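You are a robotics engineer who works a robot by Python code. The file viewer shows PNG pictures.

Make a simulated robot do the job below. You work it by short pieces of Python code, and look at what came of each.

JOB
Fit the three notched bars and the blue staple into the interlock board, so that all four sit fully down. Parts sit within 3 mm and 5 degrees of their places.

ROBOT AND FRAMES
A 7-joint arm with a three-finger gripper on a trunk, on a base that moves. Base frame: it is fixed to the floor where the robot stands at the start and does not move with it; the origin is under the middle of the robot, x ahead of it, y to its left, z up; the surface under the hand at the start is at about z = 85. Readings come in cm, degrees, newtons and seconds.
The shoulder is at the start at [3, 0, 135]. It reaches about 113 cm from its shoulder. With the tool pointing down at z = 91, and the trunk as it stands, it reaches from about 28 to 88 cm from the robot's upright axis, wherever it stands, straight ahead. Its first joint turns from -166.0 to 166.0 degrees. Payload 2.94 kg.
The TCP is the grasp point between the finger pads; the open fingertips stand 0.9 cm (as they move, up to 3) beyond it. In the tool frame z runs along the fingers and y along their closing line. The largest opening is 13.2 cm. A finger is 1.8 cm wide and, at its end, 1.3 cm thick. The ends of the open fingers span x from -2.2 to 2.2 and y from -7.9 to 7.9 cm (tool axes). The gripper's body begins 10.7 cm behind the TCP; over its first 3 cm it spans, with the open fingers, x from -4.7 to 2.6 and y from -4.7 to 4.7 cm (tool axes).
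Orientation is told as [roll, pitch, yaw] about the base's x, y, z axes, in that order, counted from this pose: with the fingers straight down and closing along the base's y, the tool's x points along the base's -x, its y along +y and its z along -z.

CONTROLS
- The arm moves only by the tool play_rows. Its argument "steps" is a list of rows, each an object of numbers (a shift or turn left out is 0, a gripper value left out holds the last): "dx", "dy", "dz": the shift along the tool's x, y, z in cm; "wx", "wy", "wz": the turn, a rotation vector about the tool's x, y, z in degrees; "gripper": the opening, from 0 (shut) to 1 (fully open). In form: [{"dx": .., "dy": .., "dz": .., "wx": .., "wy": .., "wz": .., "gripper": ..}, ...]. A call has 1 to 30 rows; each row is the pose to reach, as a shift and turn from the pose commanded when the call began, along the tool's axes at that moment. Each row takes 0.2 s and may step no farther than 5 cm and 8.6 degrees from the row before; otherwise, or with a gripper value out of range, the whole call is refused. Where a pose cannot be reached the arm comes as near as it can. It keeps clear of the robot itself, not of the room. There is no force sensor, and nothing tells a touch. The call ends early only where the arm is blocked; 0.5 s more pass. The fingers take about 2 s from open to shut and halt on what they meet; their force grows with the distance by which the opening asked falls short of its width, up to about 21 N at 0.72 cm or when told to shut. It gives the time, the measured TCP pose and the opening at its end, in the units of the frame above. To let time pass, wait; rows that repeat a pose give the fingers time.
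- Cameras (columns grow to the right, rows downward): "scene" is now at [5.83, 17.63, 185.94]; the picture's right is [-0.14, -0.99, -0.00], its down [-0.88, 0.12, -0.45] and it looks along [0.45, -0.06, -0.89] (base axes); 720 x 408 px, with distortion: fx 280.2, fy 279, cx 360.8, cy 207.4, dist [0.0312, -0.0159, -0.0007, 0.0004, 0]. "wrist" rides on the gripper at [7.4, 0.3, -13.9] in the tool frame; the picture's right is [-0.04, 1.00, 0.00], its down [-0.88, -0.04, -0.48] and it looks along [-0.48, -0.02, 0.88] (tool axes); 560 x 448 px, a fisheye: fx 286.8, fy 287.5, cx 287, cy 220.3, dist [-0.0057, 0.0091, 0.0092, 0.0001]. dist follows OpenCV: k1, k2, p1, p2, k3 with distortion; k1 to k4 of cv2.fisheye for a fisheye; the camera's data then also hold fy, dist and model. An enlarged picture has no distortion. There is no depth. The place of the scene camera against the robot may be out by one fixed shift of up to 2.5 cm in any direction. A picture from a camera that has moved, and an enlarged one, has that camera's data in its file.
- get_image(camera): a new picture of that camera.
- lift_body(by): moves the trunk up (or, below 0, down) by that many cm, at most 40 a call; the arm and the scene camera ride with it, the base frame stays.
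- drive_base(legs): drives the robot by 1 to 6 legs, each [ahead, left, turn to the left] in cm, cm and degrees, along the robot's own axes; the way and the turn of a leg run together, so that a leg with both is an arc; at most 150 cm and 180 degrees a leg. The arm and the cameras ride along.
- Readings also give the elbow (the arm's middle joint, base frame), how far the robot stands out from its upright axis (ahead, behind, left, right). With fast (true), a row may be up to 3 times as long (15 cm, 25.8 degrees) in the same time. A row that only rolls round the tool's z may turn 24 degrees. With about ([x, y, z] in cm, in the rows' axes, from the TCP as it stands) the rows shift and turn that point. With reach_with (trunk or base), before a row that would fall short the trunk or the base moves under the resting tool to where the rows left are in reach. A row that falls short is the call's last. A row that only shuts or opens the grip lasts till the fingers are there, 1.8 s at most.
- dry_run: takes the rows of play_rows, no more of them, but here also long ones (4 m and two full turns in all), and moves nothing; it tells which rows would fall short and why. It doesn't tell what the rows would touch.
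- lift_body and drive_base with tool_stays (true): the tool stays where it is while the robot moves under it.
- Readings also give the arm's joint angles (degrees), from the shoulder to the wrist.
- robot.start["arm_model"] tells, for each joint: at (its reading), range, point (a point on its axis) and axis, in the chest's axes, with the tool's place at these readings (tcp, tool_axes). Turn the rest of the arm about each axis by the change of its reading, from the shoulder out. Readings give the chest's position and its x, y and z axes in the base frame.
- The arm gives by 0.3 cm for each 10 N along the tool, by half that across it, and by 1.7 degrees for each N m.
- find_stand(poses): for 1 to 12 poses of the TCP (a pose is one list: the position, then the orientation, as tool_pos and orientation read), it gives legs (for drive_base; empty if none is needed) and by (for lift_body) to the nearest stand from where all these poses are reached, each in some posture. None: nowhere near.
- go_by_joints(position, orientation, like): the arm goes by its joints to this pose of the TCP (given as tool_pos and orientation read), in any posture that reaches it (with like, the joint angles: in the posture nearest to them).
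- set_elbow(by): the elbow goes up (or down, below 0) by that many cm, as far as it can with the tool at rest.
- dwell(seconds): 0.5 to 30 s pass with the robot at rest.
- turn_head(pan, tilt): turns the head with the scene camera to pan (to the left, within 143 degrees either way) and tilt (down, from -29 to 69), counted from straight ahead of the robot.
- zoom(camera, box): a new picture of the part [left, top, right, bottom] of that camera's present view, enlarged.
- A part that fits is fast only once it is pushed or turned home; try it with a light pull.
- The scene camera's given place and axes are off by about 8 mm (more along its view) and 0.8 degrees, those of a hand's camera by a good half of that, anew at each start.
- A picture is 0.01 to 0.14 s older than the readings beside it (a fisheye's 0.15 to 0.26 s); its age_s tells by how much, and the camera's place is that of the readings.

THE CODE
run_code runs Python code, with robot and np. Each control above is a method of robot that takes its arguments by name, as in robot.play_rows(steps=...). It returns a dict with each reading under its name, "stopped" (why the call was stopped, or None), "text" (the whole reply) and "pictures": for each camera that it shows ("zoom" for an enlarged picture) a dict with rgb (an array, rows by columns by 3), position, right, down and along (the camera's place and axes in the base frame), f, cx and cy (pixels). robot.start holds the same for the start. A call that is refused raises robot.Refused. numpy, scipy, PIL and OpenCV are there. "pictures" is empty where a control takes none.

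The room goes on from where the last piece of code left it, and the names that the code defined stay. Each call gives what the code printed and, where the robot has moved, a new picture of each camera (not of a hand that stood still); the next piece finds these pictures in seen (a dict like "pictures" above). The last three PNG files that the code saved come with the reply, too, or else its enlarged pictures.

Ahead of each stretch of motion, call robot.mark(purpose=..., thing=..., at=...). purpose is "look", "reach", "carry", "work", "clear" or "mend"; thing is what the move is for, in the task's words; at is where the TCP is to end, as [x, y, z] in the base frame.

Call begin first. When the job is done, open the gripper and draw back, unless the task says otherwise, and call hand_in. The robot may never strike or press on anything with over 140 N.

Request:
begin()

```text
The code runs in /workdir/runs/start0.
t: 0.0
tool_pos: [60.31, -32.12, 119.45]
orientation: [0.1, 0.1, 0.0]
opening: 13.21
joint angles: [29.4, 27.5, 17.8, 80.7, 0.1, 53.8, -29.5]
elbow: [28.4, -14.2, 167.59]
trunk travel left (down, up): [-41.4, 12.6]
robot x, y, heading: [-0.1, -0.3, 0.2]
stands out: [66.7, 27.0, 27.0, 41.0]
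chest position: [0.62, -0.19, 135.0]
chest axes: [[1.0, 0.0, -0.005], [0.0, 1.0, 0.0015], [0.005, -0.0015, 1.0]]
head pan, tilt: [-7.8, 62.7]
at 0 s; pictures: scene, wrist
```

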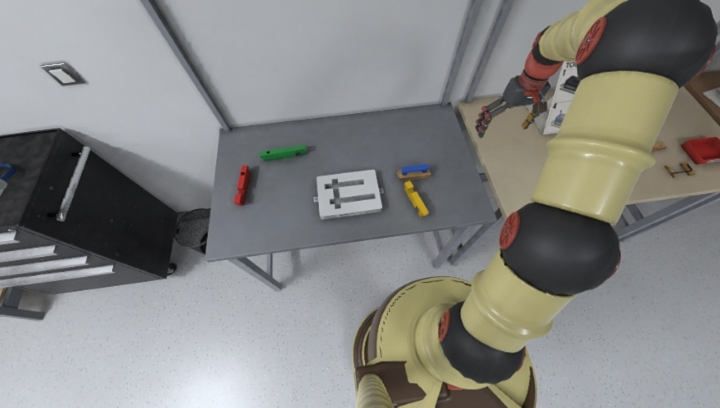

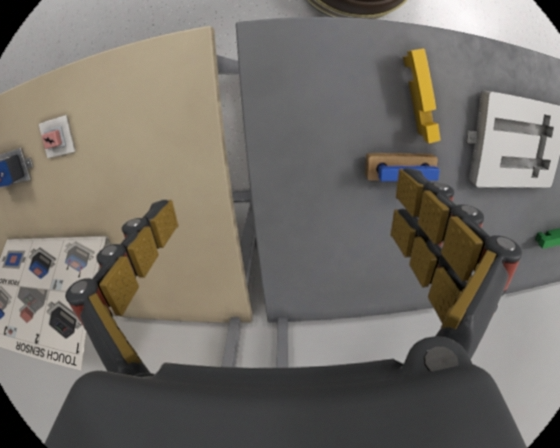

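```python
import pprint
s=robot.start
for k,v in s.items():
    if k!='pictures': print(k, v)
for c,p in s['pictures'].items():
    print(c,{k:v for k,v in p.items() if k!='rgb'})
z1=robot.zoom(camera='scene',box=[300,155,400,235])
z2=robot.zoom(camera='scene',box=[380,150,460,230])
z3=robot.zoom(camera='scene',box=[220,130,330,215])
print({k:v for k,v in z1['pictures']['zoom'].items() if k!='rgb'}, z1['pictures']['zoom']['rgb'].shape)
```

```text
stopped None
text t: 0.0
tool_pos: [60.31, -32.12, 119.45]
orientation: [0.1, 0.1, 0.0]
opening: 13.21
joint angles: [29.4, 27.5, 17.8, 80.7, 0.1, 53.8, -29.5]
elbow: [28.4, -14.2, 167.59]
trunk travel left (down, up): [-41.4, 12.6]
robot x, y, heading: [-0.1, -0.3, 0.2]
stands out: [66.7, 27.0, 27.0, 41.0]
chest position: [0.62, -0.19, 135.0]
chest axes: [[1.0, 0.0, -0.005], [0.0, 1.0, 0.0015], [0.005, -0.0015, 1.0]]
head pan, tilt: [-7.8, 62.7]
t 0.0
tool_pos [60.31, -32.12, 119.45]
orientation [0.1, 0.1, 0.0]
opening 13.21
joint angles [29.4, 27.5, 17.8, 80.7, 0.1, 53.8, -29.5]
elbow [28.4, -14.2, 167.59]
trunk travel left (down, up) [-41.4, 12.6]
robot x, y, heading [-0.1, -0.3, 0.2]
stands out [66.7, 27.0, 27.0, 41.0]
chest position [0.62, -0.19, 135.0]
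chest axes [[1.0, 0.0, -0.005], [0.0, 1.0, 0.0015], [0.005, -0.0015, 1.0]]
head pan, tilt [-7.8, 62.7]
arm_model {'at': [29.44, 27.54, 17.75, 80.69, 0.1, 53.81, -29.49], 'range': [[-164.0, 164.0], [-84.0, 118.0], [-26.0, 95.0], [2.0, 147.0], [-164.0, 164.0], [-115.0, 115.0], [-172.0, 172.0]], 'point': [[2.42, 0.18, -17.68], [2.33, 0.21, 0.12], [11.23, -4.84, 20.0], [27.55, -14.07, 32.87], [39.01, -20.53, 28.54], [58.88, -31.72, 12.17], [58.94, -31.73, 5.17]], 'axis': [[0.005, -0.0015, -1.0], [0.4914, 0.8709, 0.0011], [0.4914, 0.8709, 0.0011], [0.4914, 0.8709, 0.0011], [0.7077, -0.3986, -0.5834], [0.4923, 0.8704, 0.0025], [0.0089, -0.0022, -1.0]], 'slides': [False, False, False, False, False, False, False], 'tcp': [59.12, -31.77, -14.63], 'tool_axes': [[-1.0, 0.0, -0.0089], [0.0, 1.0, -0.0022], [0.0089, -0.0022, -1.0]]}
scene {'position': array([  5.83,  17.63, 185.94]), 'right': array([-1.352e-01, -9.908e-01, -9.000e-04]), 'down': array([-0.8826,  0.1208, -0.4544]), 'along': array([ 0.4503, -0.0607, -0.8908]), 'f': 280.2, 'cx': 360.8, 'cy': 207.4, 'fy': 279.0, 'dist': array([ 0.0312, -0.0159, -0.0007,  0.0004,  0.    ]), 'model': 'radial', 'age_s': 0.03}
wrist {'position': array([ 52.86, -31.82, 133.42]), 'right': array([ 0.0438,  0.9991, -0.    ]), 'down': array([ 0.8797, -0.0386,  0.4739]), 'along': array([ 0.4734, -0.0208, -0.8806]), 'f': 286.8, 'cx': 287.0, 'cy': 220.3, 'fy': 287.5, 'dist': array([-0.0057,  0.0091,  0.0092,  0.0001]), 'model': 'fisheye', 'age_s': 0.244}
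{'position': array([  5.83,  17.63, 185.94]), 'right': array([-1.352e-01, -9.908e-01, -9.000e-04]), 'down': array([-0.8826,  0.1208, -0.4544]), 'along': array([ 0.4503, -0.0607, -0.8908]), 'f': 1435.9, 'cx': 415.2, 'cy': 269.2, 'age_s': 0.03} (411, 720, 3)
at 0 s; pictures: 002_zoom.png, 003_zoom.png, 004_zoom.png
```

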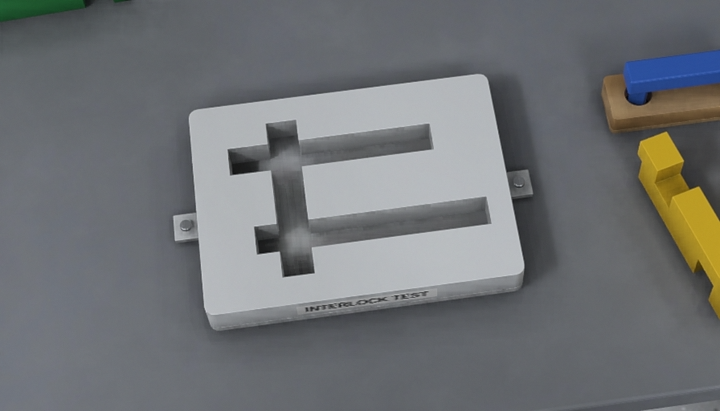

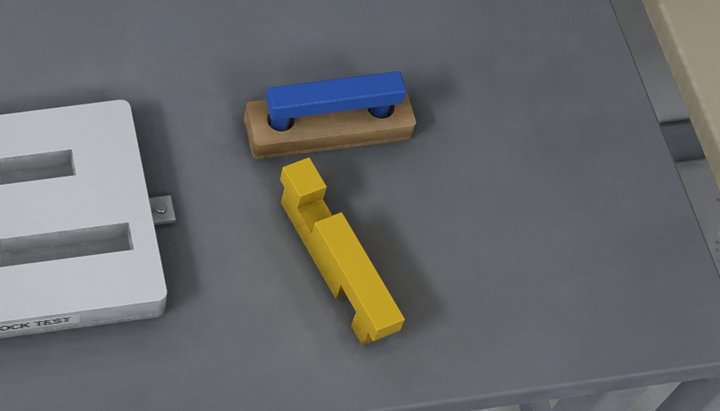

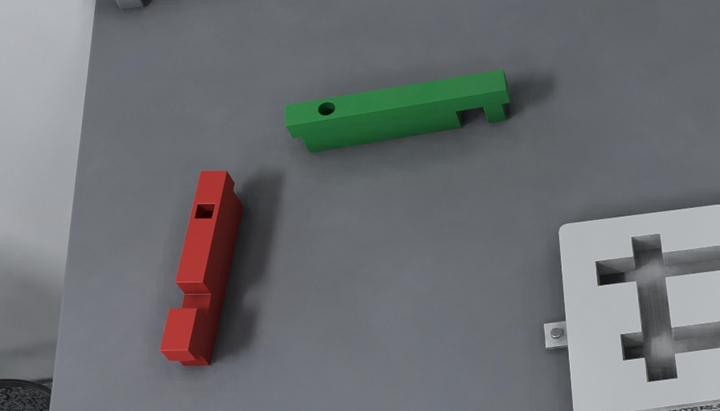

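```python
from PIL import Image
import cv2
def Z(cam,box,name=None,scale=2):
    r=robot.zoom(camera=cam,box=box)
    p=r['pictures']['zoom']
    if name:
        im=Image.fromarray(p['rgb']); im=im.resize((im.width*scale,im.height*scale),Image.BICUBIC); im.save(name)
    print(name,p['rgb'].shape,p['f'],p['cx'],p['cy'])
    return p
zb=Z('scene',[310,165,390,223],'b.png')
zr=Z('scene',[215,160,275,210],'r.png')
zg=Z('scene',[255,135,320,172],'g.png')
```

```text
b.png (411, 720, 3) 1980.7 436.2 300.5
r.png (411, 720, 3) 2305.9 1307.7 389.7
g.png (411, 720, 3) 3106.9 1169.6 803.6
at 0 s; pictures: b.png, r.png, g.png
```

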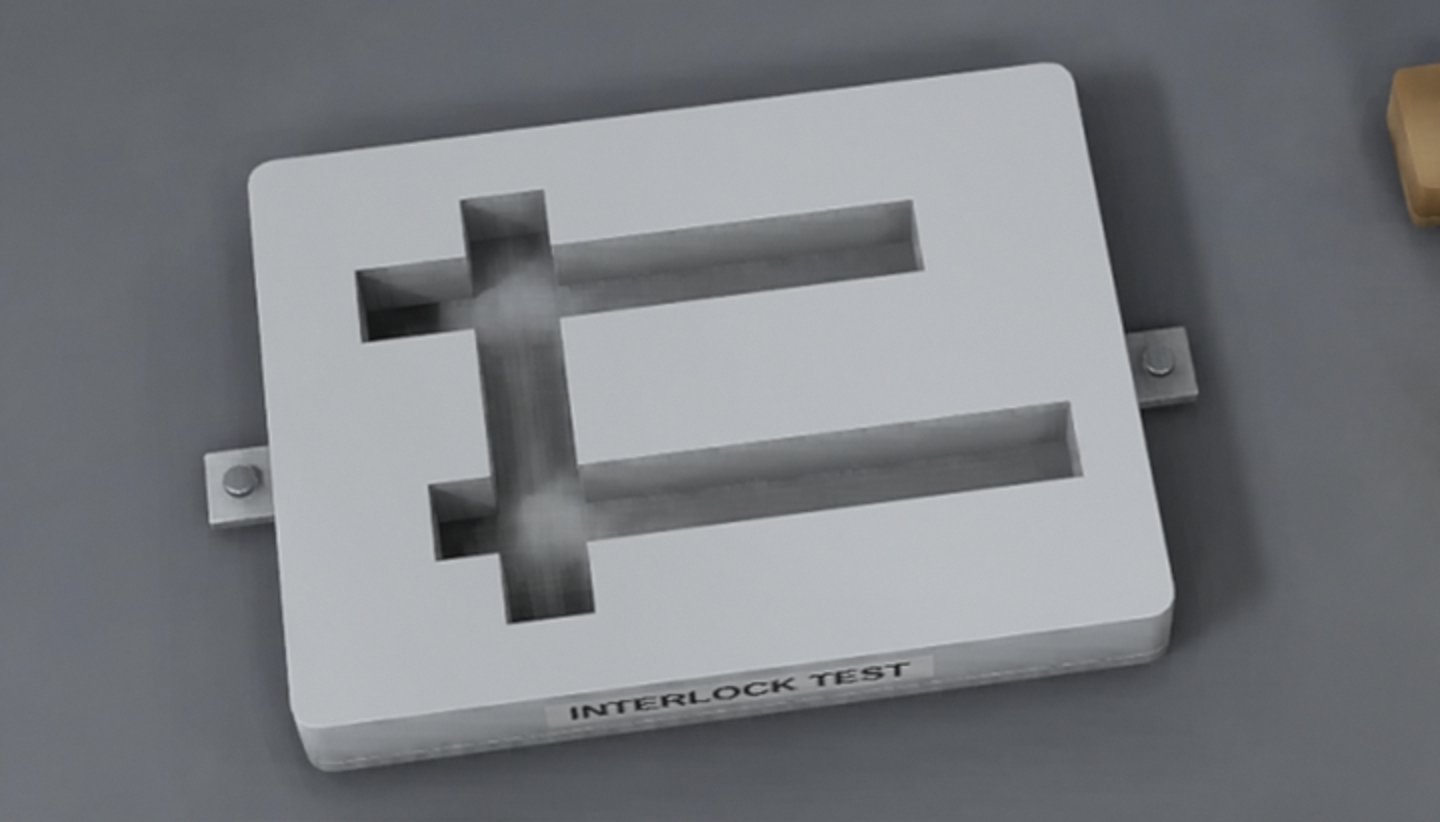

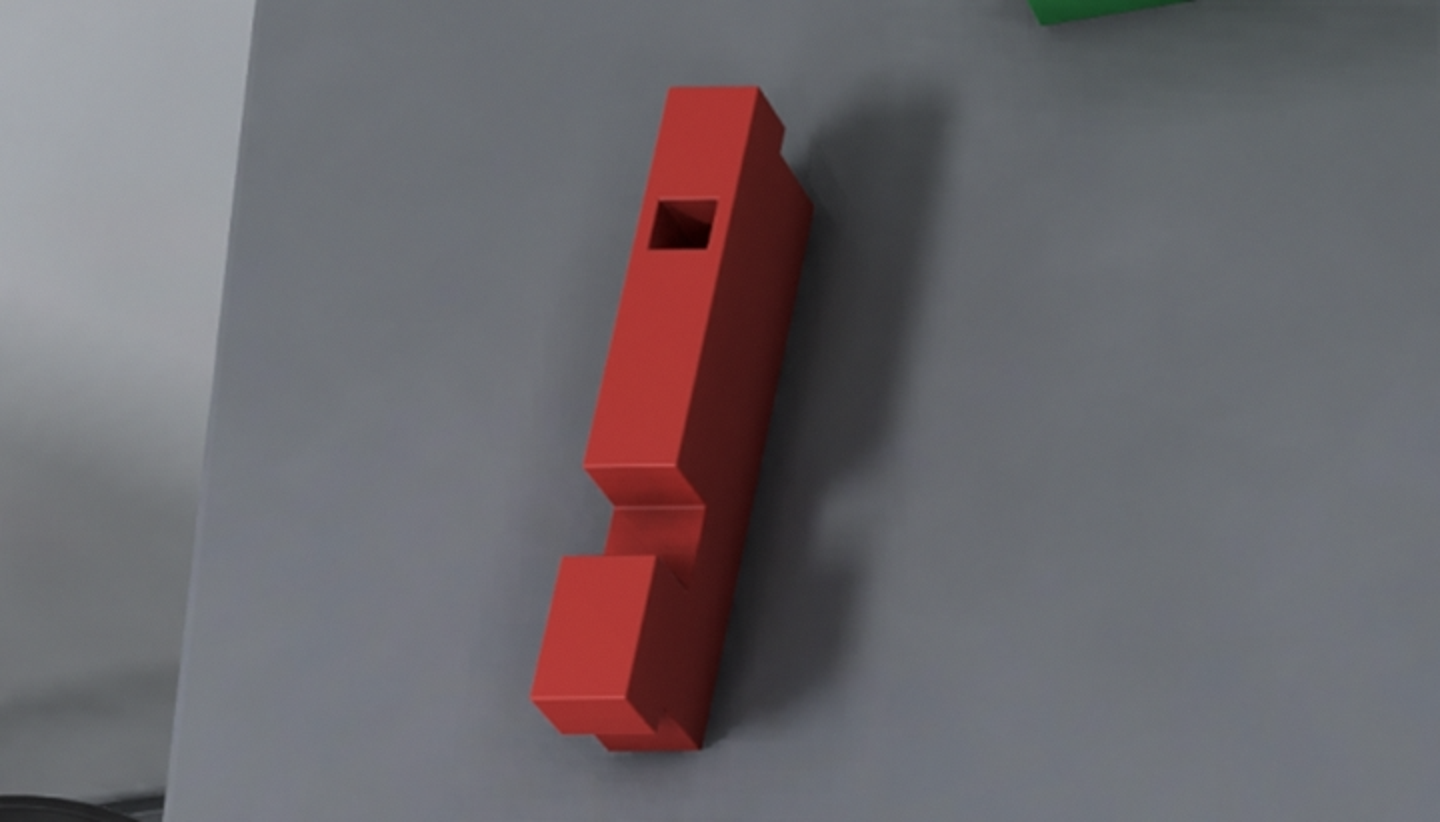

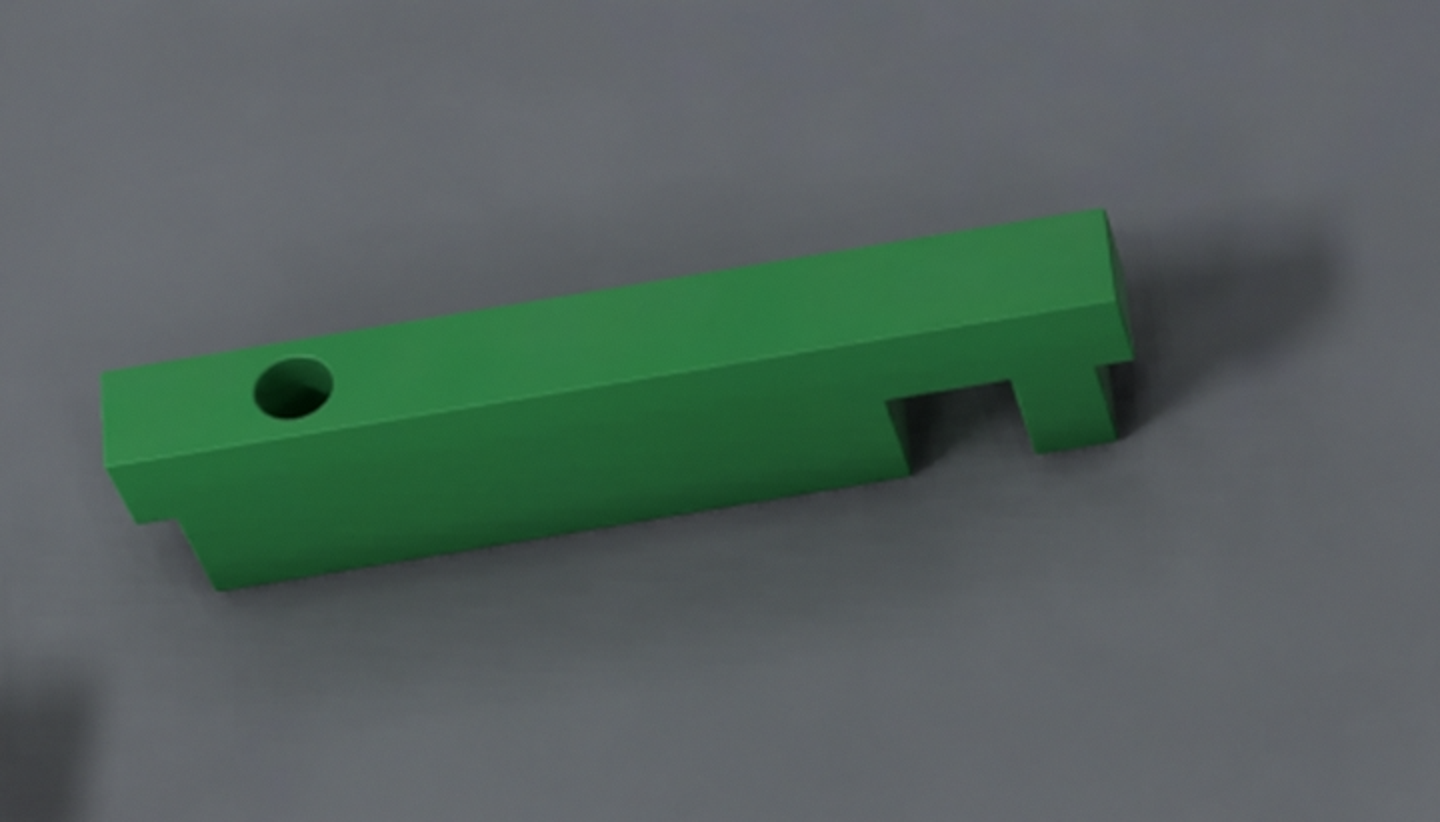

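```python
zy=Z('scene',[385,160,450,220],'y.png')
wy=Z('wrist',[355,40,495,190],'wy.png')
wb=Z('wrist',[460,80,560,200],'wb.png')
```

```text
y.png (411, 720, 3) 1915.9 -26.5 324.9
wy.png (560, 560, 3) 686.7 -167.0 631.0
wb.png (560, 560, 3) 646.7 -446.9 563.9
at 0 s; pictures: y.png, wy.png, wb.png
```

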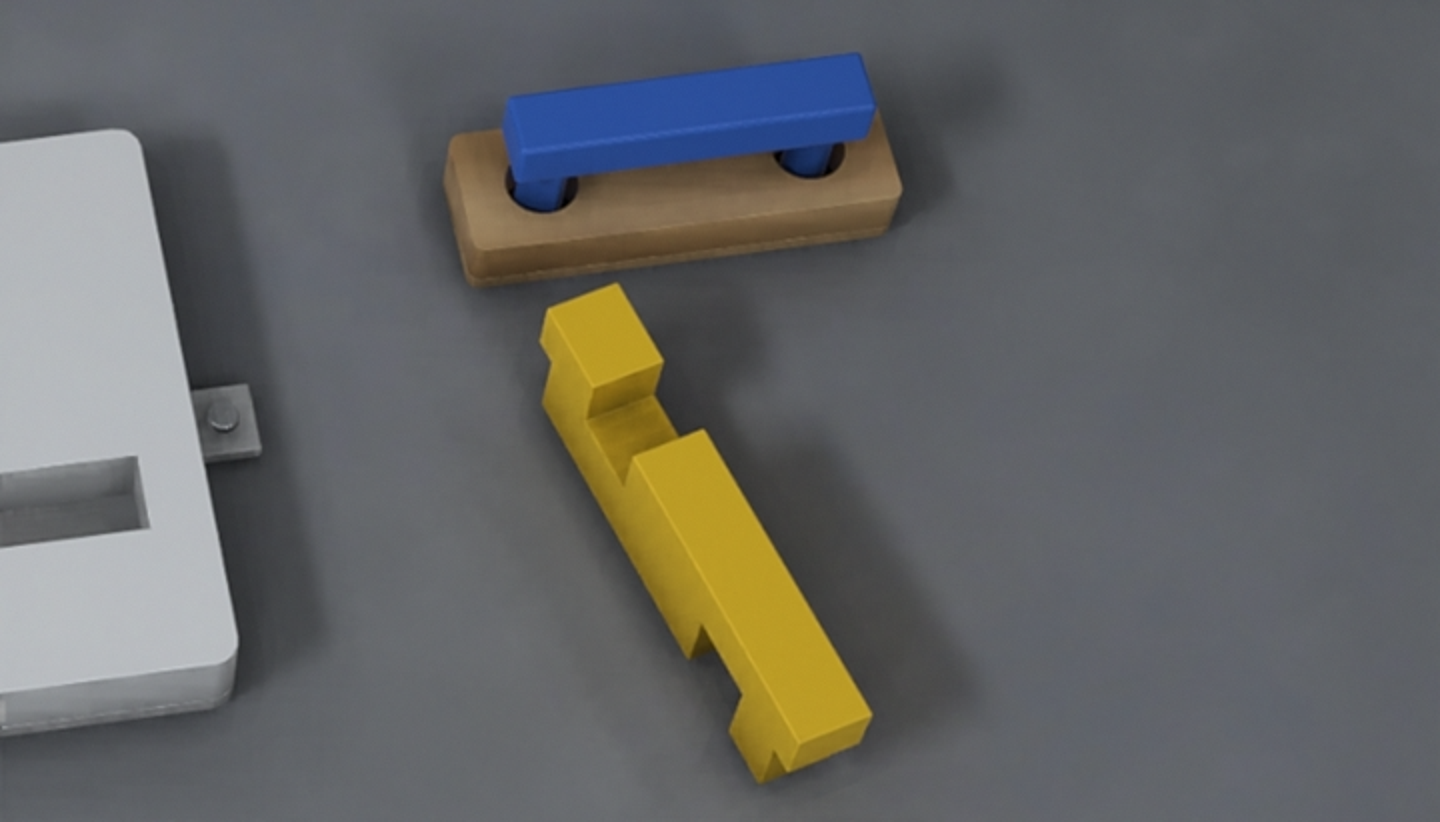

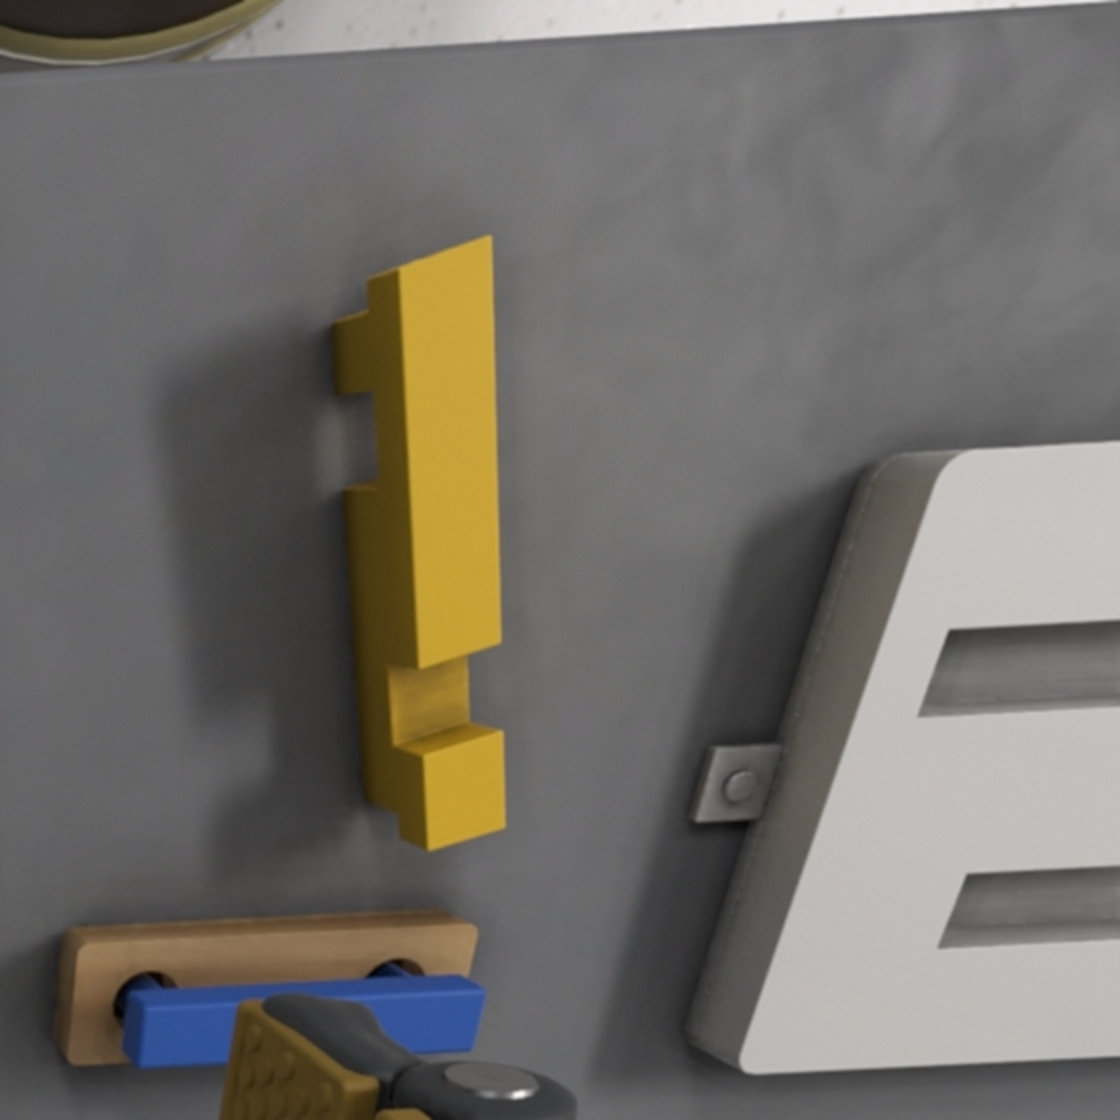

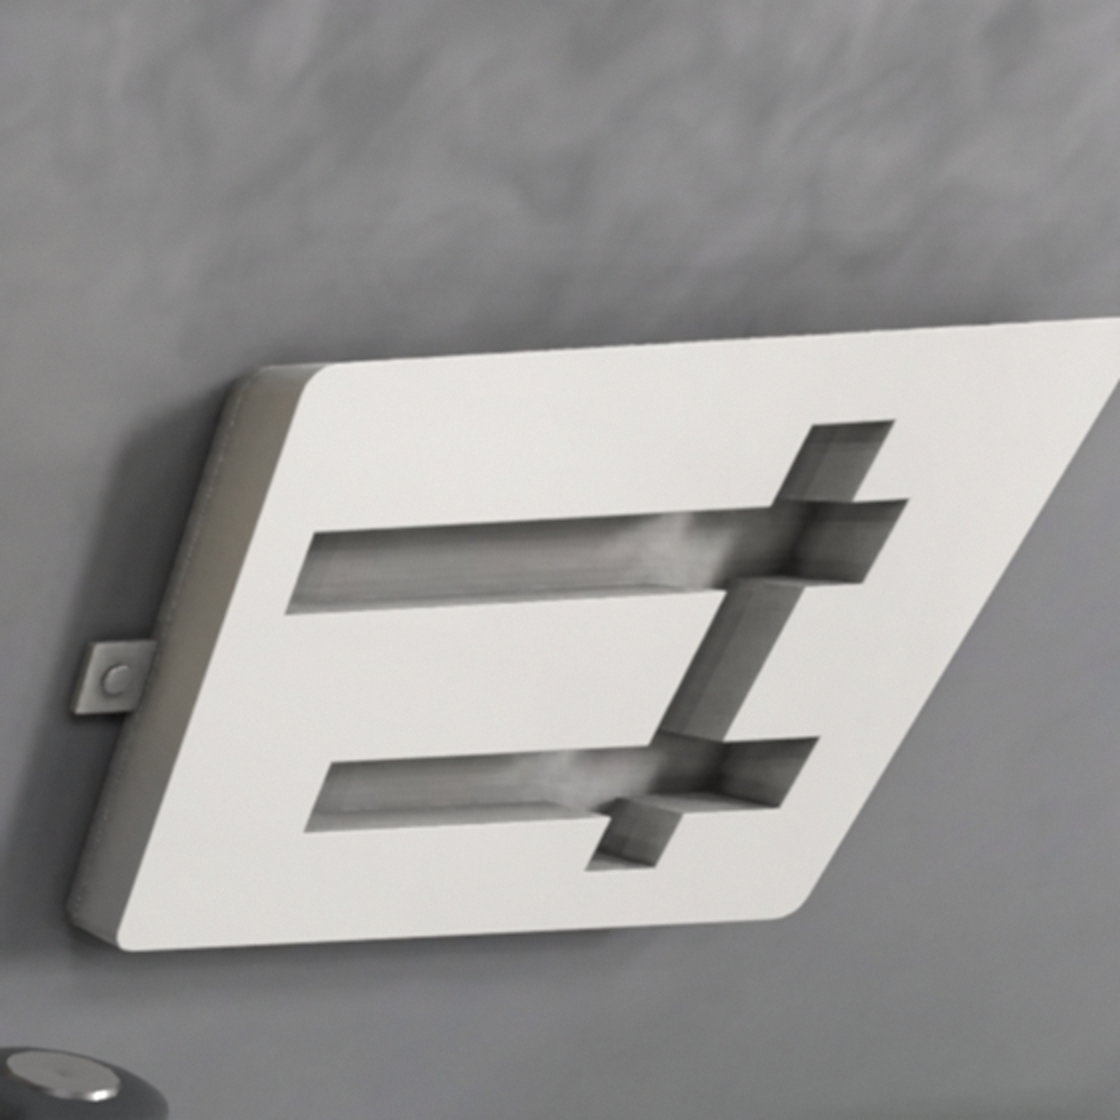

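```python
np.set_printoptions(precision=2,suppress=True,linewidth=160)
def ray(p,uv,s=2):
    u=(uv[0]+0.5)/s-0.5; v=(uv[1]+0.5)/s-0.5
    d=p['right']*(u-p['cx'])/p['f']+p['down']*(v-p['cy'])/p.get('fy',p['f'])+p['along']
    return np.array(p['position'],float), d/np.linalg.norm(d)
def onz(p,uv,z,s=2):
    o,d=ray(p,uv,s); return o+d*(z-o[2])/d[2]
def tri(rs):
    A=np.zeros((3,3));b=np.zeros(3)
    for o,d in rs:
        M=np.eye(3)-np.outer(d,d);A+=M;b+=M@o
    X=np.linalg.solve(A,b)
    return X,[np.linalg.norm(np.cross(X-o,d)) for o,d in rs]
B={'F+far':((357,270),(781,806)),'F+near':((362,343),(819,737)),'F-far':((912,200),(304,832)),'F-near':((924,270),(331,763)),
'N+far':((429,485),(863,582)),'N+near':((436,561),(908,499)),'N-far':((1070,401),(286,614)),'N-near':((1083,476),(314,533)),
'Cfar+':((461,199),(656,866)),'Cfar-':((543,190),(585,871)),'Cnear+':((507,624),(895,420)),'Cnear-':((595,612),(812,425))}
for k,(a,b) in B.items():
    X,e=tri([ray(zb,a),ray(wb,b)]);print(k,X,np.array(e), onz(zb,a,88.5), onz(wb,b,88.5))
Y={'far+':((547,309),(506,828)),'far-':((618,284),(429,851)),'n1+':((594,388),(503,729)),'n1-':((663,361),(424,755)),'n2+':((634,457),(501,642)),'n2-':((704,430),(418,668)),'near+':((798,742),(491,235)),'near-':((872,714),(399,268))}
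for k,(a,b) in Y.items():
    X,e=tri([ray(zy,a),ray(wy,b)]);print(k,X,np.array(e))
print(wy['position'],wy['right'],wy['along'])
```

```text
F+far [66.58 24.13 89.98] [0.2 0.2] [67.74 24.28 88.5 ] [66.84 25.85 88.5 ]
F+near [64.28 24.2  89.86] [0.15 0.15] [65.28 24.33 88.5 ] [64.5 25.8 88.5]
F-far [66.68  8.22 90.17] [0.17 0.17] [67.94  8.09 88.5 ] [67.05  9.64 88.5 ]
F-near [64.36  8.21 90.14] [0.14 0.14] [65.52  8.08 88.5 ] [64.66  9.62 88.5 ]
N+far [59.47 22.71 89.93] [0.13 0.13] [60.41 22.82 88.5 ] [59.56 24.38 88.5 ]
N+near [57.13 22.73 89.88] [0.11 0.11] [57.98 22.84 88.5 ] [57.16 24.35 88.5 ]
N-far [59.55  4.8  90.27] [0.1 0.1] [60.65  4.59 88.5 ] [59.73  6.23 88.5 ]
N-near [57.23  4.82 90.18] [0.07 0.07] [58.2   4.61 88.5 ] [57.33  6.18 88.5 ]
Cfar+ [68.52 21.   90.  ] [0.21 0.21] [69.75 21.1  88.5 ] [68.84 22.62 88.5 ]
Cfar- [68.57 18.65 89.96] [0.18 0.18] [69.74 18.7  88.5 ] [68.92 20.19 88.5 ]
Cnear+ [54.93 20.98 89.92] [0.1 0.1] [55.76 21.07 88.5 ] [54.92 22.62 88.5 ]
Cnear- [54.96 18.58 89.95] [0.1 0.1] [55.8  18.63 88.5 ] [54.94 20.17 88.5 ]
far+ [61.91 -7.46 91.83] [0.1 0.1]
far- [62.43 -9.64 91.92] [0.08 0.08]
n1+ [59.12 -8.24 91.86] [0.09 0.09]
n1- [ 59.71 -10.36  91.92] [0.08 0.08]
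n2+ [56.79 -8.87 91.85] [0.05 0.05]
n2- [ 57.37 -11.02  91.87] [0.05 0.05]
near+ [ 47.51 -11.35  91.8 ] [0.02 0.02]
near- [ 48.06 -13.52  91.87] [0.05 0.05]
[ 52.86 -31.82 133.42] [ 0.04  1.   -0.  ] [ 0.47 -0.02 -0.88]
at 0 s; pictures: none, as the robot has not moved
```

```python
zt=91.87
for n,uv in dict(farL=(670,87),farR=(758,86),n1L=(584,465),n1R=(677,464),n2L=(563,557),n2R=(655,555),nearL=(531,697),nearR=(626,697),h1=(659,200),h2=(718,199),h3=(709,249),h4=(648,249)).items(): print('red',n,onz(zr,uv,zt))
def vert(p,uv,xy):
    o,d=ray(p,uv); t=((np.array(xy[:2])-o[:2])@d[:2])/(d[:2]@d[:2]); return o+t*d
def onplane(p,uv,P,n,s=2):
    o,d=ray(p,uv,s); return o+d*((P-o)@n)/(d@n)
a=onz(zr,(758,86),zt);b=onz(zr,(626,697),zt);u=(b-a)/np.linalg.norm(b-a);n=np.cross(u,[0,0,1])
for uv in [(785,128),(781,153),(814,207),(704,506),(657,734),(702,749),(626,697),(677,464),(655,555)]:
    X=onplane(zr,uv,a,n);print('red side',uv,round((X-a)@u,2),round(X[2],2))
for n,uv in dict(a=(103,373),b=(107,466),c=(1104,209),d=(1114,301),h=(293,388),h1=(254,392),h2=(333,384)).items(): print('green',n,onz(zg,uv,zt))
a=onz(zg,(107,466),zt);b=onz(zg,(1114,301),zt);u=(b-a)/np.linalg.norm(b-a);n=np.cross(u,[0,0,1])
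for uv in [(138,523),(178,519),(219,590),(910,474),(885,401),(1011,379),(1037,453),(1116,439),(1096,366),(1133,359),(1114,301)]:
    X=onplane(zg,uv,a,n);print('green side',uv,round((X-a)@u,2),round(X[2],2))
a=onz(zy,(547,309),zt);b=onz(zy,(798,742),zt);u=(b-a)/np.linalg.norm(b-a);n=np.cross(u,[0,0,1])
for uv in [(540,342),(552,361),(542,403),(594,388),(587,420),(624,485),(634,457),(703,625),(690,659),(741,695),(729,733),(760,783),(775,752),(788,773),(798,742)]:
    X=onplane(zy,uv,a,n);print('yellow side',uv,round((X-a)@u,2),round(X[2],2))
for a_,b_ in [((508,97),(478,1050)),((520,149),(487,990)),((876,103),(139,1008)),((860,53),(137,1066))]:
    print('staple',tri([ray(zy,a_),ray(wy,b_)]))
zs=Z('scene',[392,158,436,184],'s.png')
ws=Z('wrist',[360,140,450,200],'ws.png')
```

```text
red farL [79.05 56.44 91.87]
red farR [78.79 54.28 91.87]
red n1L [68.24 57.87 91.87]
red n1R [67.97 55.68 91.87]
red n2L [65.75 58.2  91.87]
red n2R [65.51 56.06 91.87]
red nearL [62.05 58.69 91.87]
red nearR [61.76 56.51 91.87]
red h1 [75.67 56.52 91.87]
red h2 [75.5  55.09 91.87]
red h3 [74.05 55.24 91.87]
red h4 [74.25 56.71 91.87]
red side (785, 128) -0.05 90.0
red side (781, 153) 0.66 89.94
red side (814, 207) 0.68 87.55
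red side (704, 506) 11.0 90.05
red side (657, 734) 17.16 89.99
red side (702, 749) 16.3 87.56
red side (626, 697) 17.18 91.87
red side (677, 464) 10.89 91.84
red side (655, 555) 13.44 91.95
green a [85.11 49.6  91.87]
green b [82.89 49.47 91.87]
green c [86.48 30.65 91.87]
green d [84.22 30.57 91.87]
green h [84.26 46.03 91.87]
green h1 [84.26 46.76 91.87]
green h2 [84.25 45.28 91.87]
green side (138, 523) 0.02 90.11
green side (178, 519) 0.75 90.04
green side (219, 590) 0.84 87.76
green side (910, 474) 14.23 87.8
green side (885, 401) 14.21 90.08
green side (1011, 379) 16.65 90.11
green side (1037, 453) 16.71 87.8
green side (1116, 439) 18.27 87.82
green side (1096, 366) 18.28 90.09
green side (1133, 359) 19.0 90.11
green side (1114, 301) 18.95 91.87
yellow side (540, 342) 0.07 90.16
yellow side (552, 361) 0.82 90.23
yellow side (542, 403) 0.88 87.93
yellow side (594, 388) 2.93 91.95
yellow side (587, 420) 3.03 90.3
yellow side (624, 485) 5.35 90.27
yellow side (634, 457) 5.39 91.95
yellow side (703, 625) 10.19 90.16
yellow side (690, 659) 10.19 88.04
yellow side (741, 695) 12.5 90.01
yellow side (729, 733) 12.63 87.82
yellow side (760, 783) 14.41 87.98
yellow side (775, 752) 14.45 90.09
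yellow side (788, 773) 15.18 90.15
yellow side (798, 742) 15.05 91.87
staple (array([68.34, -7.46, 93.2 ]), [np.float64(0.16414932076168565), np.float64(0.16414932076171407)])
staple (array([66.54, -7.5 , 93.03]), [np.float64(0.21815727545092095), np.float64(0.21815727545093153)])
staple (array([ 66.53, -18.06,  93.35]), [np.float64(0.20671090755497792), np.float64(0.20671090755498098)])
staple (array([ 68.3 , -17.97,  93.47]), [np.float64(0.1634086769064335), np.float64(0.16340867690640581)])
s.png (411, 720, 3) 4388.5 -470.7 776.5
ws.png (560, 560, 3) 1406.1 -367.0 558.5
at 0 s; pictures: s.png, ws.png
```

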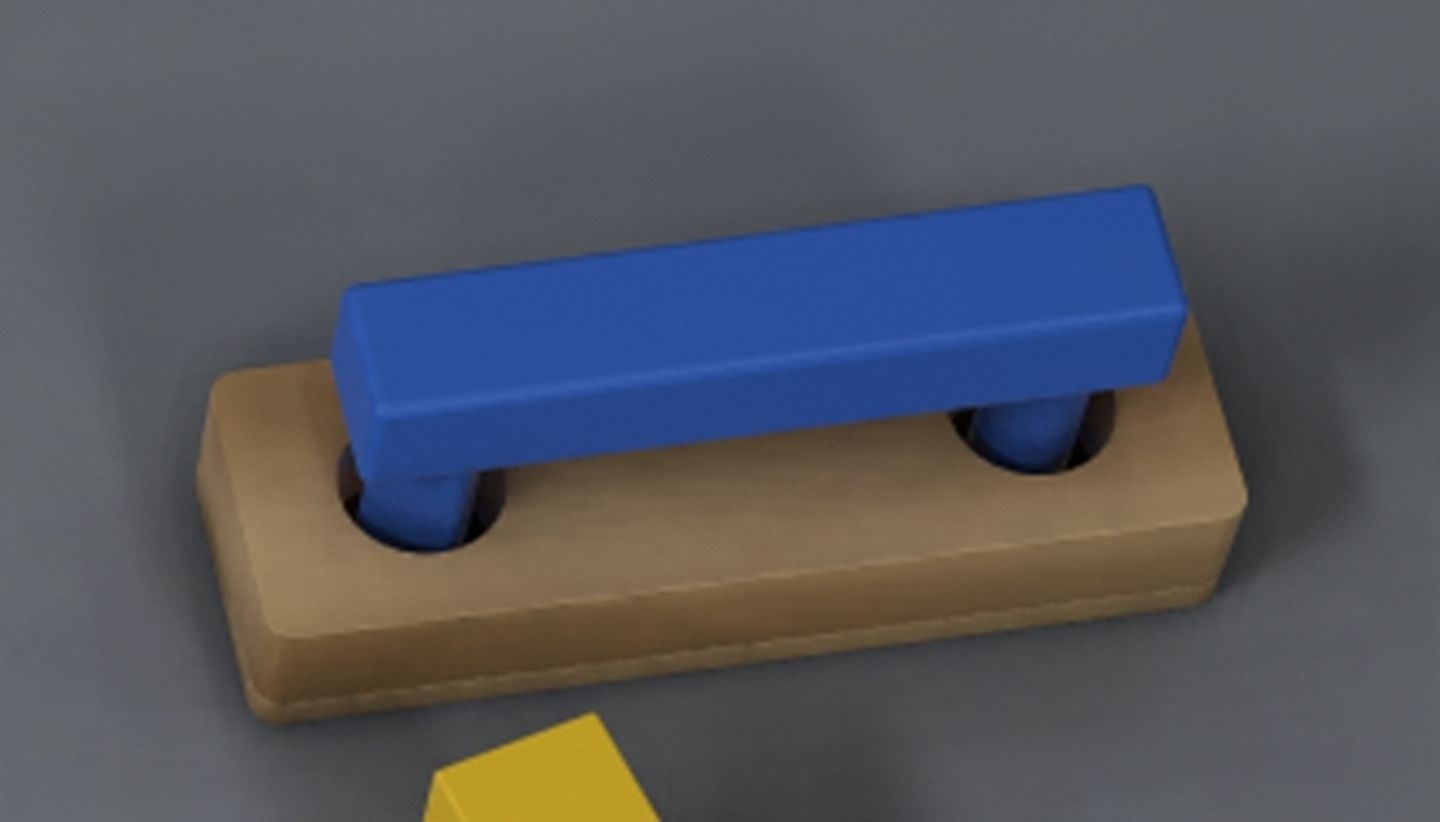

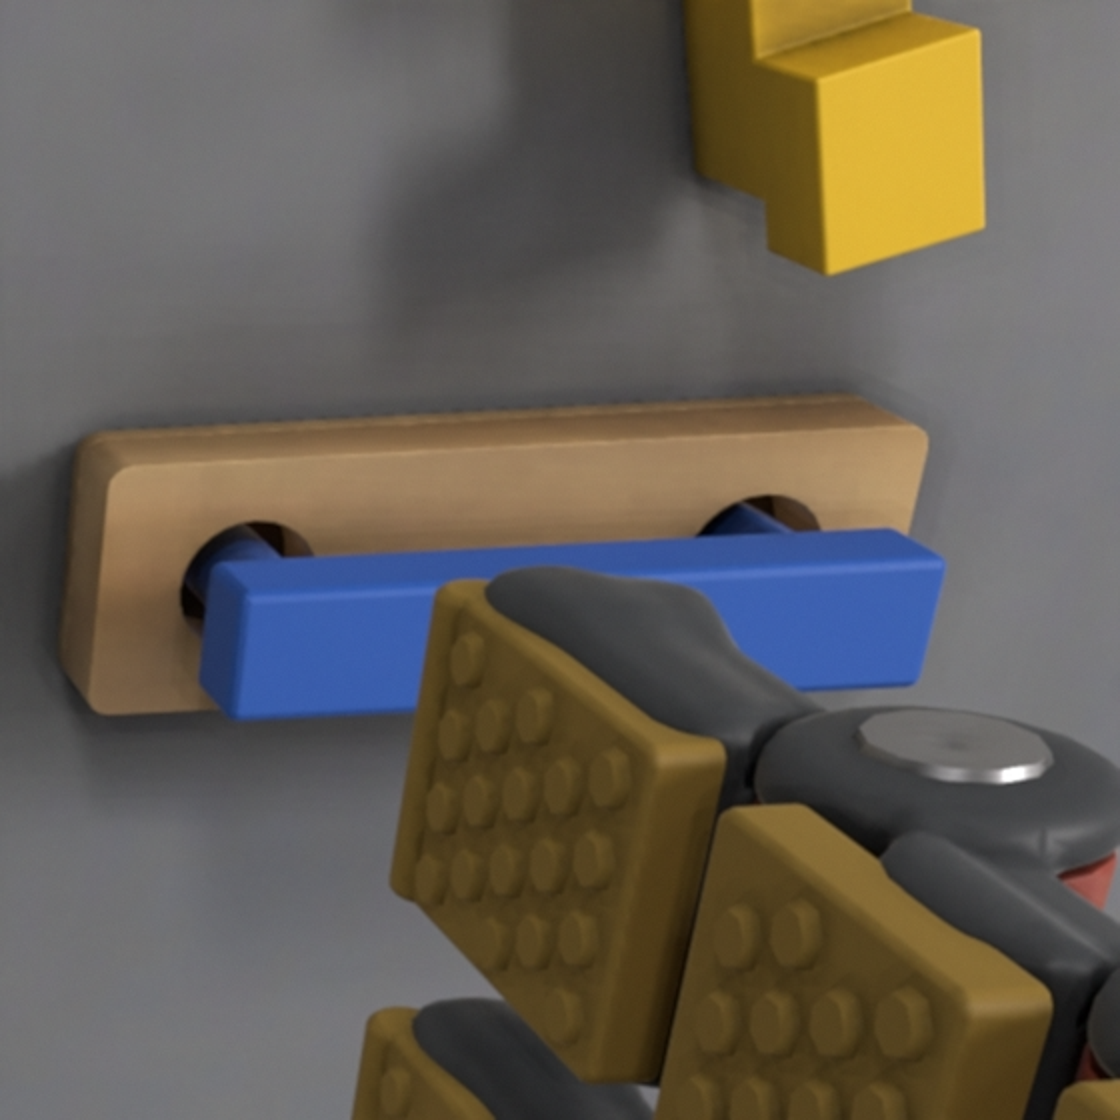

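```python
def undist_scene(p,uv):
    K=np.array([[p['f'],0,p['cx']],[0,p['fy'],p['cy']],[0,0,1]])
    x=cv2.undistortPoints(np.array([[uv]],float),K,p['dist'])[0,0]
    d=p['right']*x[0]+p['down']*x[1]+p['along']; return p['position'],d
p=robot.start['pictures']['scene']
for uv in [(207,261),(497,222),(220,129),(452,104),(281,290),(435,265),(170,275),(178,215)]:
    o,d=undist_scene(p,uv); print(uv,o+d*(87-o[2])/d[2], o+d*(0-o[2])/d[2])
poses=[[70.4,56.5,91,0,0,-7.5],[65.5,16.2,91,0,0,-90],[55,-10.5,91,0,0,-165],[61.7,19.8,91,0,0,0],[84.7,40,91,0,0,-86],[84.7,40,103,0,0,-86],[58.3,13.7,91,0,0,90],[67.4,-12.8,92,0,0,90],[62,9.7,92,0,0,30]]
r=robot.find_stand(poses=poses);print(r['text'])
```

```text
(207, 261) [41.83 68.47 87.  ] [ 73.49 113.18  -0.  ]
(497, 222) [ 42.49 -39.97  87.  ] [ 74.73 -90.62   0.  ]
(220, 129) [104.72  69.38  87.  ] [191.67 114.88   0.  ]
(452, 104) [105.76 -40.47  87.  ] [193.62 -91.56   0.  ]
(281, 290) [27.88 42.35 87.  ] [47.27 64.09  0.  ]
(435, 265) [ 29.24 -12.25  87.  ] [ 49.82 -38.52   0.  ]
(170, 275) [38.46 80.59 87.  ] [ 67.15 135.95   0.  ]
(178, 215) [62.13 81.53 87.  ] [111.64 137.71   0.  ]
legs: [[22.5, 7.5, 0.0]]
by: 0.0
at 0 s; pictures: scene, wrist
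```

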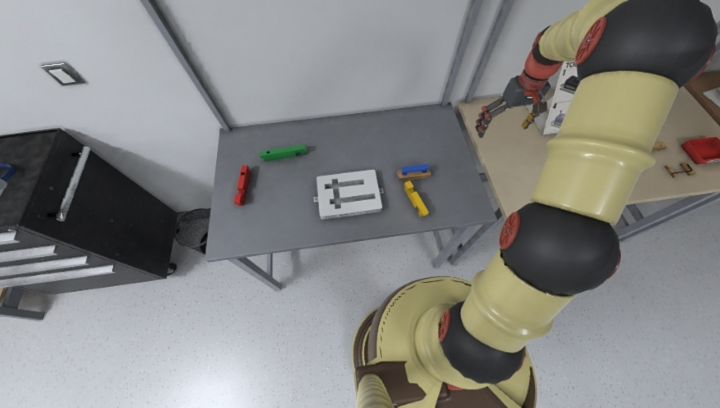

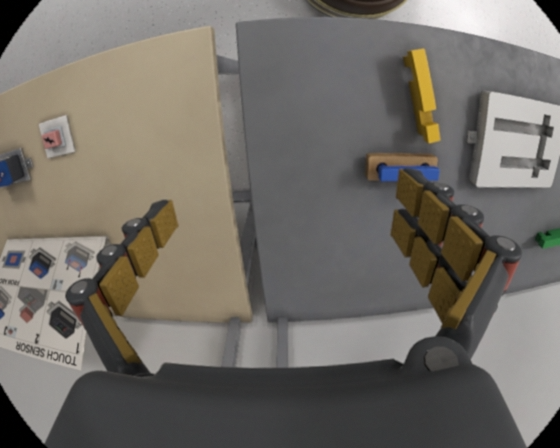

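```python
from scipy.spatial.transform import Rotation as Rot
R0=np.diag([-1.,1,-1])
def Rof(o): return Rot.from_euler('xyz',o,degrees=True).as_matrix()@R0
def rowto(Pc,Rc,P,R,g=None):
    d=Rc.T@(np.array(P)-Pc); w=Rot.from_matrix(Rc.T@R).as_rotvec(degrees=True)
    r=dict(dx=float(d[0]),dy=float(d[1]),dz=float(d[2]),wx=float(w[0]),wy=float(w[1]),wz=float(w[2]))
    if g is not None: r['gripper']=float(g)
    return r
Pc=np.array(robot.start['tool_pos']);Rc=Rof(robot.start['orientation'])
for b in [(5,20),(8,22),(10,25)]:
    for q in [poses[0],poses[4],poses[5],[84.7,40,88,0,0,-86]]:
        P=np.array(q[:3])-[b[0],b[1],0]
        r=robot.dry_run(steps=[rowto(Pc,Rc,P,Rof(q[3:]))])
        print(b,q,round(np.hypot(*P[:2]),1),r['text'][:300].replace('\n',' | '))
    r=robot.find_stand(poses=[[q[0]-b[0],q[1]-b[1]]+q[2:] for q in poses]);print(r['text'])
```

```text
(5, 20) [70.4, 56.5, 91, 0, 0, -7.5] 74.9 every row is in reach
(5, 20) [84.7, 40, 91, 0, 0, -86] 82.2 every row is in reach
(5, 20) [84.7, 40, 103, 0, 0, -86] 82.2 every row is in reach
(5, 20) [84.7, 40, 88, 0, 0, -86] 82.2 every row is in reach
legs: [[15.0, 0.0, 0.0]]
by: 0.0
(8, 22) [70.4, 56.5, 91, 0, 0, -7.5] 71.3 every row is in reach
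(8, 22) [84.7, 40, 91, 0, 0, -86] 78.8 every row is in reach
(8, 22) [84.7, 40, 103, 0, 0, -86] 78.8 every row is in reach
(8, 22) [84.7, 40, 88, 0, 0, -86] 78.8 every row is in reach
legs: [[7.5, 7.5, 0.0]]
by: 0.0
(10, 25) [70.4, 56.5, 91, 0, 0, -7.5] 68.1 every row is in reach
(10, 25) [84.7, 40, 91, 0, 0, -86] 76.2 every row is in reach
(10, 25) [84.7, 40, 103, 0, 0, -86] 76.2 every row is in reach
(10, 25) [84.7, 40, 88, 0, 0, -86] 76.2 every row is in reach
legs: [[7.5, 0.0, 0.0]]
by: 0.0
at 0 s; pictures: scene, wrist
```

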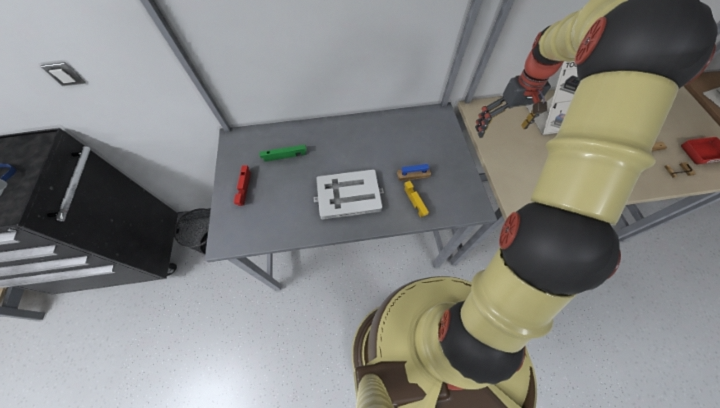

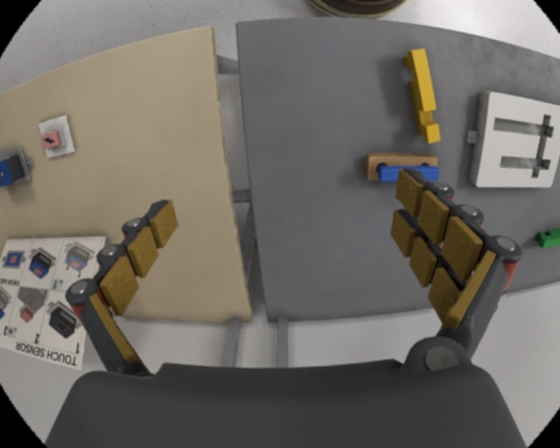

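```python
robot.mark(purpose='reach',thing='red notched bar',at=[70.4,56.5,92])
r=robot.drive_base(legs=[[7,21,0]])
print(r['text'])
last=r
```

```text
t: 2.2
tool_pos: [67.48, -10.74, 119.47]
orientation: [0.0, 0.1, 0.2]
opening: 13.21
joint angles: [29.4, 27.6, 17.7, 80.6, 0.1, 53.9, -29.5]
elbow: [35.37, 6.86, 167.54]
trunk travel left (down, up): [-41.4, 12.6]
robot x, y, heading: [6.89, 21.39, 0.1]
stands out: [66.8, 29.4, 27.2, 40.8]
chest position: [7.71, 21.08, 134.89]
chest axes: [[1.0, 0.0027, -0.0053], [-0.0027, 1.0, 0.0007], [0.0053, -0.0007, 1.0]]
head pan, tilt: [-7.8, 62.7]
at 2 s; pictures: scene, wrist
```

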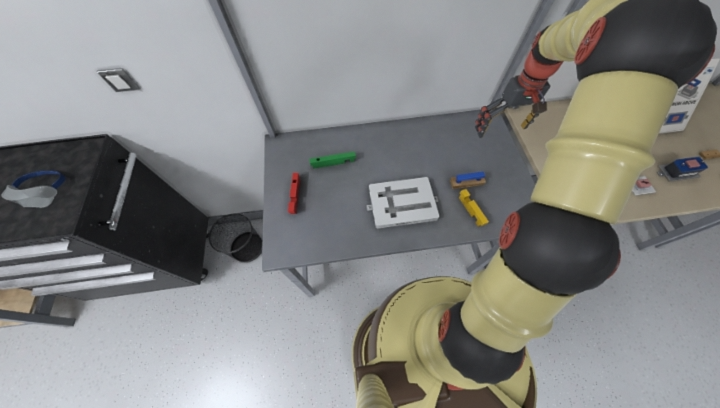

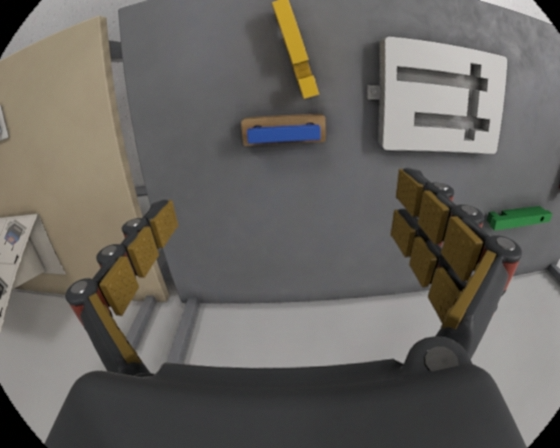

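```python
def projraw(p,X):
    X=np.atleast_2d(X)-p['position']
    c=np.stack([X@p['right'],X@p['down'],X@p['along']],1)
    if p.get('model')=='fisheye':
        rr=np.hypot(c[:,0],c[:,1]);th=np.arctan2(rr,c[:,2]);k=p['dist']
        td=th*(1+k[0]*th**2+k[1]*th**4+k[2]*th**6+k[3]*th**8)
        return np.stack([p['cx']+p['f']*td*c[:,0]/rr,p['cy']+p['fy']*td*c[:,1]/rr],1)
    x=c[:,0]/c[:,2];y=c[:,1]/c[:,2]
    if p.get('model')=='radial':
        k=p['dist'];r2=x*x+y*y;f=1+k[0]*r2+k[1]*r2*r2
        x,y=x*f+2*k[2]*x*y+k[3]*(r2+2*x*x),y*f+k[2]*(r2+2*y*y)+2*k[3]*x*y
    return np.stack([p['cx']+p['f']*x,p['cy']+p.get('fy',p['f'])*y],1)
ST=[]   # stations
def station(r):
    w=robot.get_image(camera='wrist'); s=robot.get_image(camera='scene')
    st=dict(i=len(ST),P=np.array(r['tool_pos']),o=np.array(r['orientation']),opening=r['opening'],wrist=w['pictures']['wrist'],scene=s['pictures']['scene'],z=[],r={k:v for k,v in r.items() if k!='pictures'})
    ST.append(st); return st
def shoot(st,cam,X=None,tag='',m=6,box=None):
    p=st[cam]
    if box is None:
        uv=projraw(p,X);H,W=p['rgb'].shape[:2]
        box=[int(max(0,uv[:,0].min()-m)),int(max(0,uv[:,1].min()-m)),int(min(W,uv[:,0].max()+m)),int(min(H,uv[:,1].max()+m))]
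    z=dict(robot.zoom(camera=cam,box=box)['pictures']['zoom']); z.update(cam=cam,tag=tag,st=st['i'],box=box)
    st['z'].append(z); return z
def sv(z,name,scale=2):
    im=Image.fromarray(z['rgb'] if isinstance(z,dict) else z); im.resize((int(im.width*scale),int(im.height*scale)),Image.BICUBIC).save(name)
def bx(x0,x1,y0,y1,z0,z1): return np.array([[x,y,z] for x in(x0,x1) for y in (y0,y1) for z in (z0,z1)],float)
s0=dict(i=0,P=np.array(robot.start['tool_pos']),o=np.array(robot.start['orientation']),opening=13.21,wrist=robot.start['pictures']['wrist'],scene=robot.start['pictures']['scene'],z=[])
for z,c,t in [(zb,'scene','board'),(zr,'scene','red'),(zg,'scene','green'),(zy,'scene','yellow'),(zs,'scene','staple'),(wy,'wrist','yellow'),(wb,'wrist','board'),(ws,'wrist','staple')]:
    z=dict(z);z.update(cam=c,tag=t,st=0);s0['z'].append(z)
ST.append(s0)
s1=station(last)
a=shoot(s1,'wrist',box=[375,35,510,160],tag='board');sv(a,'a.png')
b=shoot(s1,'wrist',box=[235,0,345,110],tag='yellow');sv(b,'b.png')
c=shoot(s1,'wrist',box=[235,85,335,175],tag='staple');sv(c,'c.png')
for t,box in dict(board=[360,172,445,232],red=[275,168,315,218],green=[305,145,365,175],yellow=[450,185,500,230],staple=[445,165,495,195]).items(): shoot(s1,'scene',box=box,tag=t)
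print({k:v for k,v in s1['wrist'].items() if k!='rgb'});print({k:v for k,v in s1['scene'].items() if k!='rgb'})
np.set_printoptions(precision=4);print(s1['wrist']['right'],s1['wrist']['position'],a['right'],a['position'],a['f'],a['cx']);np.set_printoptions(precision=2)
```

```text
{'position': array([ 60.13, -10.39, 133.37]), 'right': array([0.04, 1.  , 0.  ]), 'down': array([ 0.88, -0.03,  0.47]), 'along': array([ 0.47, -0.02, -0.88]), 'f': 286.8, 'cx': 287.0, 'cy': 220.3, 'fy': 287.5, 'dist': array([-0.01,  0.01,  0.01,  0.  ]), 'model': 'fisheye', 'age_s': 0.252}
{'position': array([ 12.86,  38.94, 185.92]), 'right': array([-0.13, -0.99,  0.  ]), 'down': array([-0.88,  0.12, -0.45]), 'along': array([ 0.45, -0.06, -0.89]), 'f': 280.2, 'cx': 360.8, 'cy': 207.4, 'fy': 279.0, 'dist': array([ 0.03, -0.02, -0.  ,  0.  ,  0.  ]), 'model': 'radial', 'age_s': 0.038}
[0.0394 0.9992 0.0003] [ 60.13 -10.39 133.37] [0.0394 0.9992 0.0003] [ 60.13 -10.39 133.37] 643.4 -207.4
at 2 s; pictures: a.png, b.png, c.png
```

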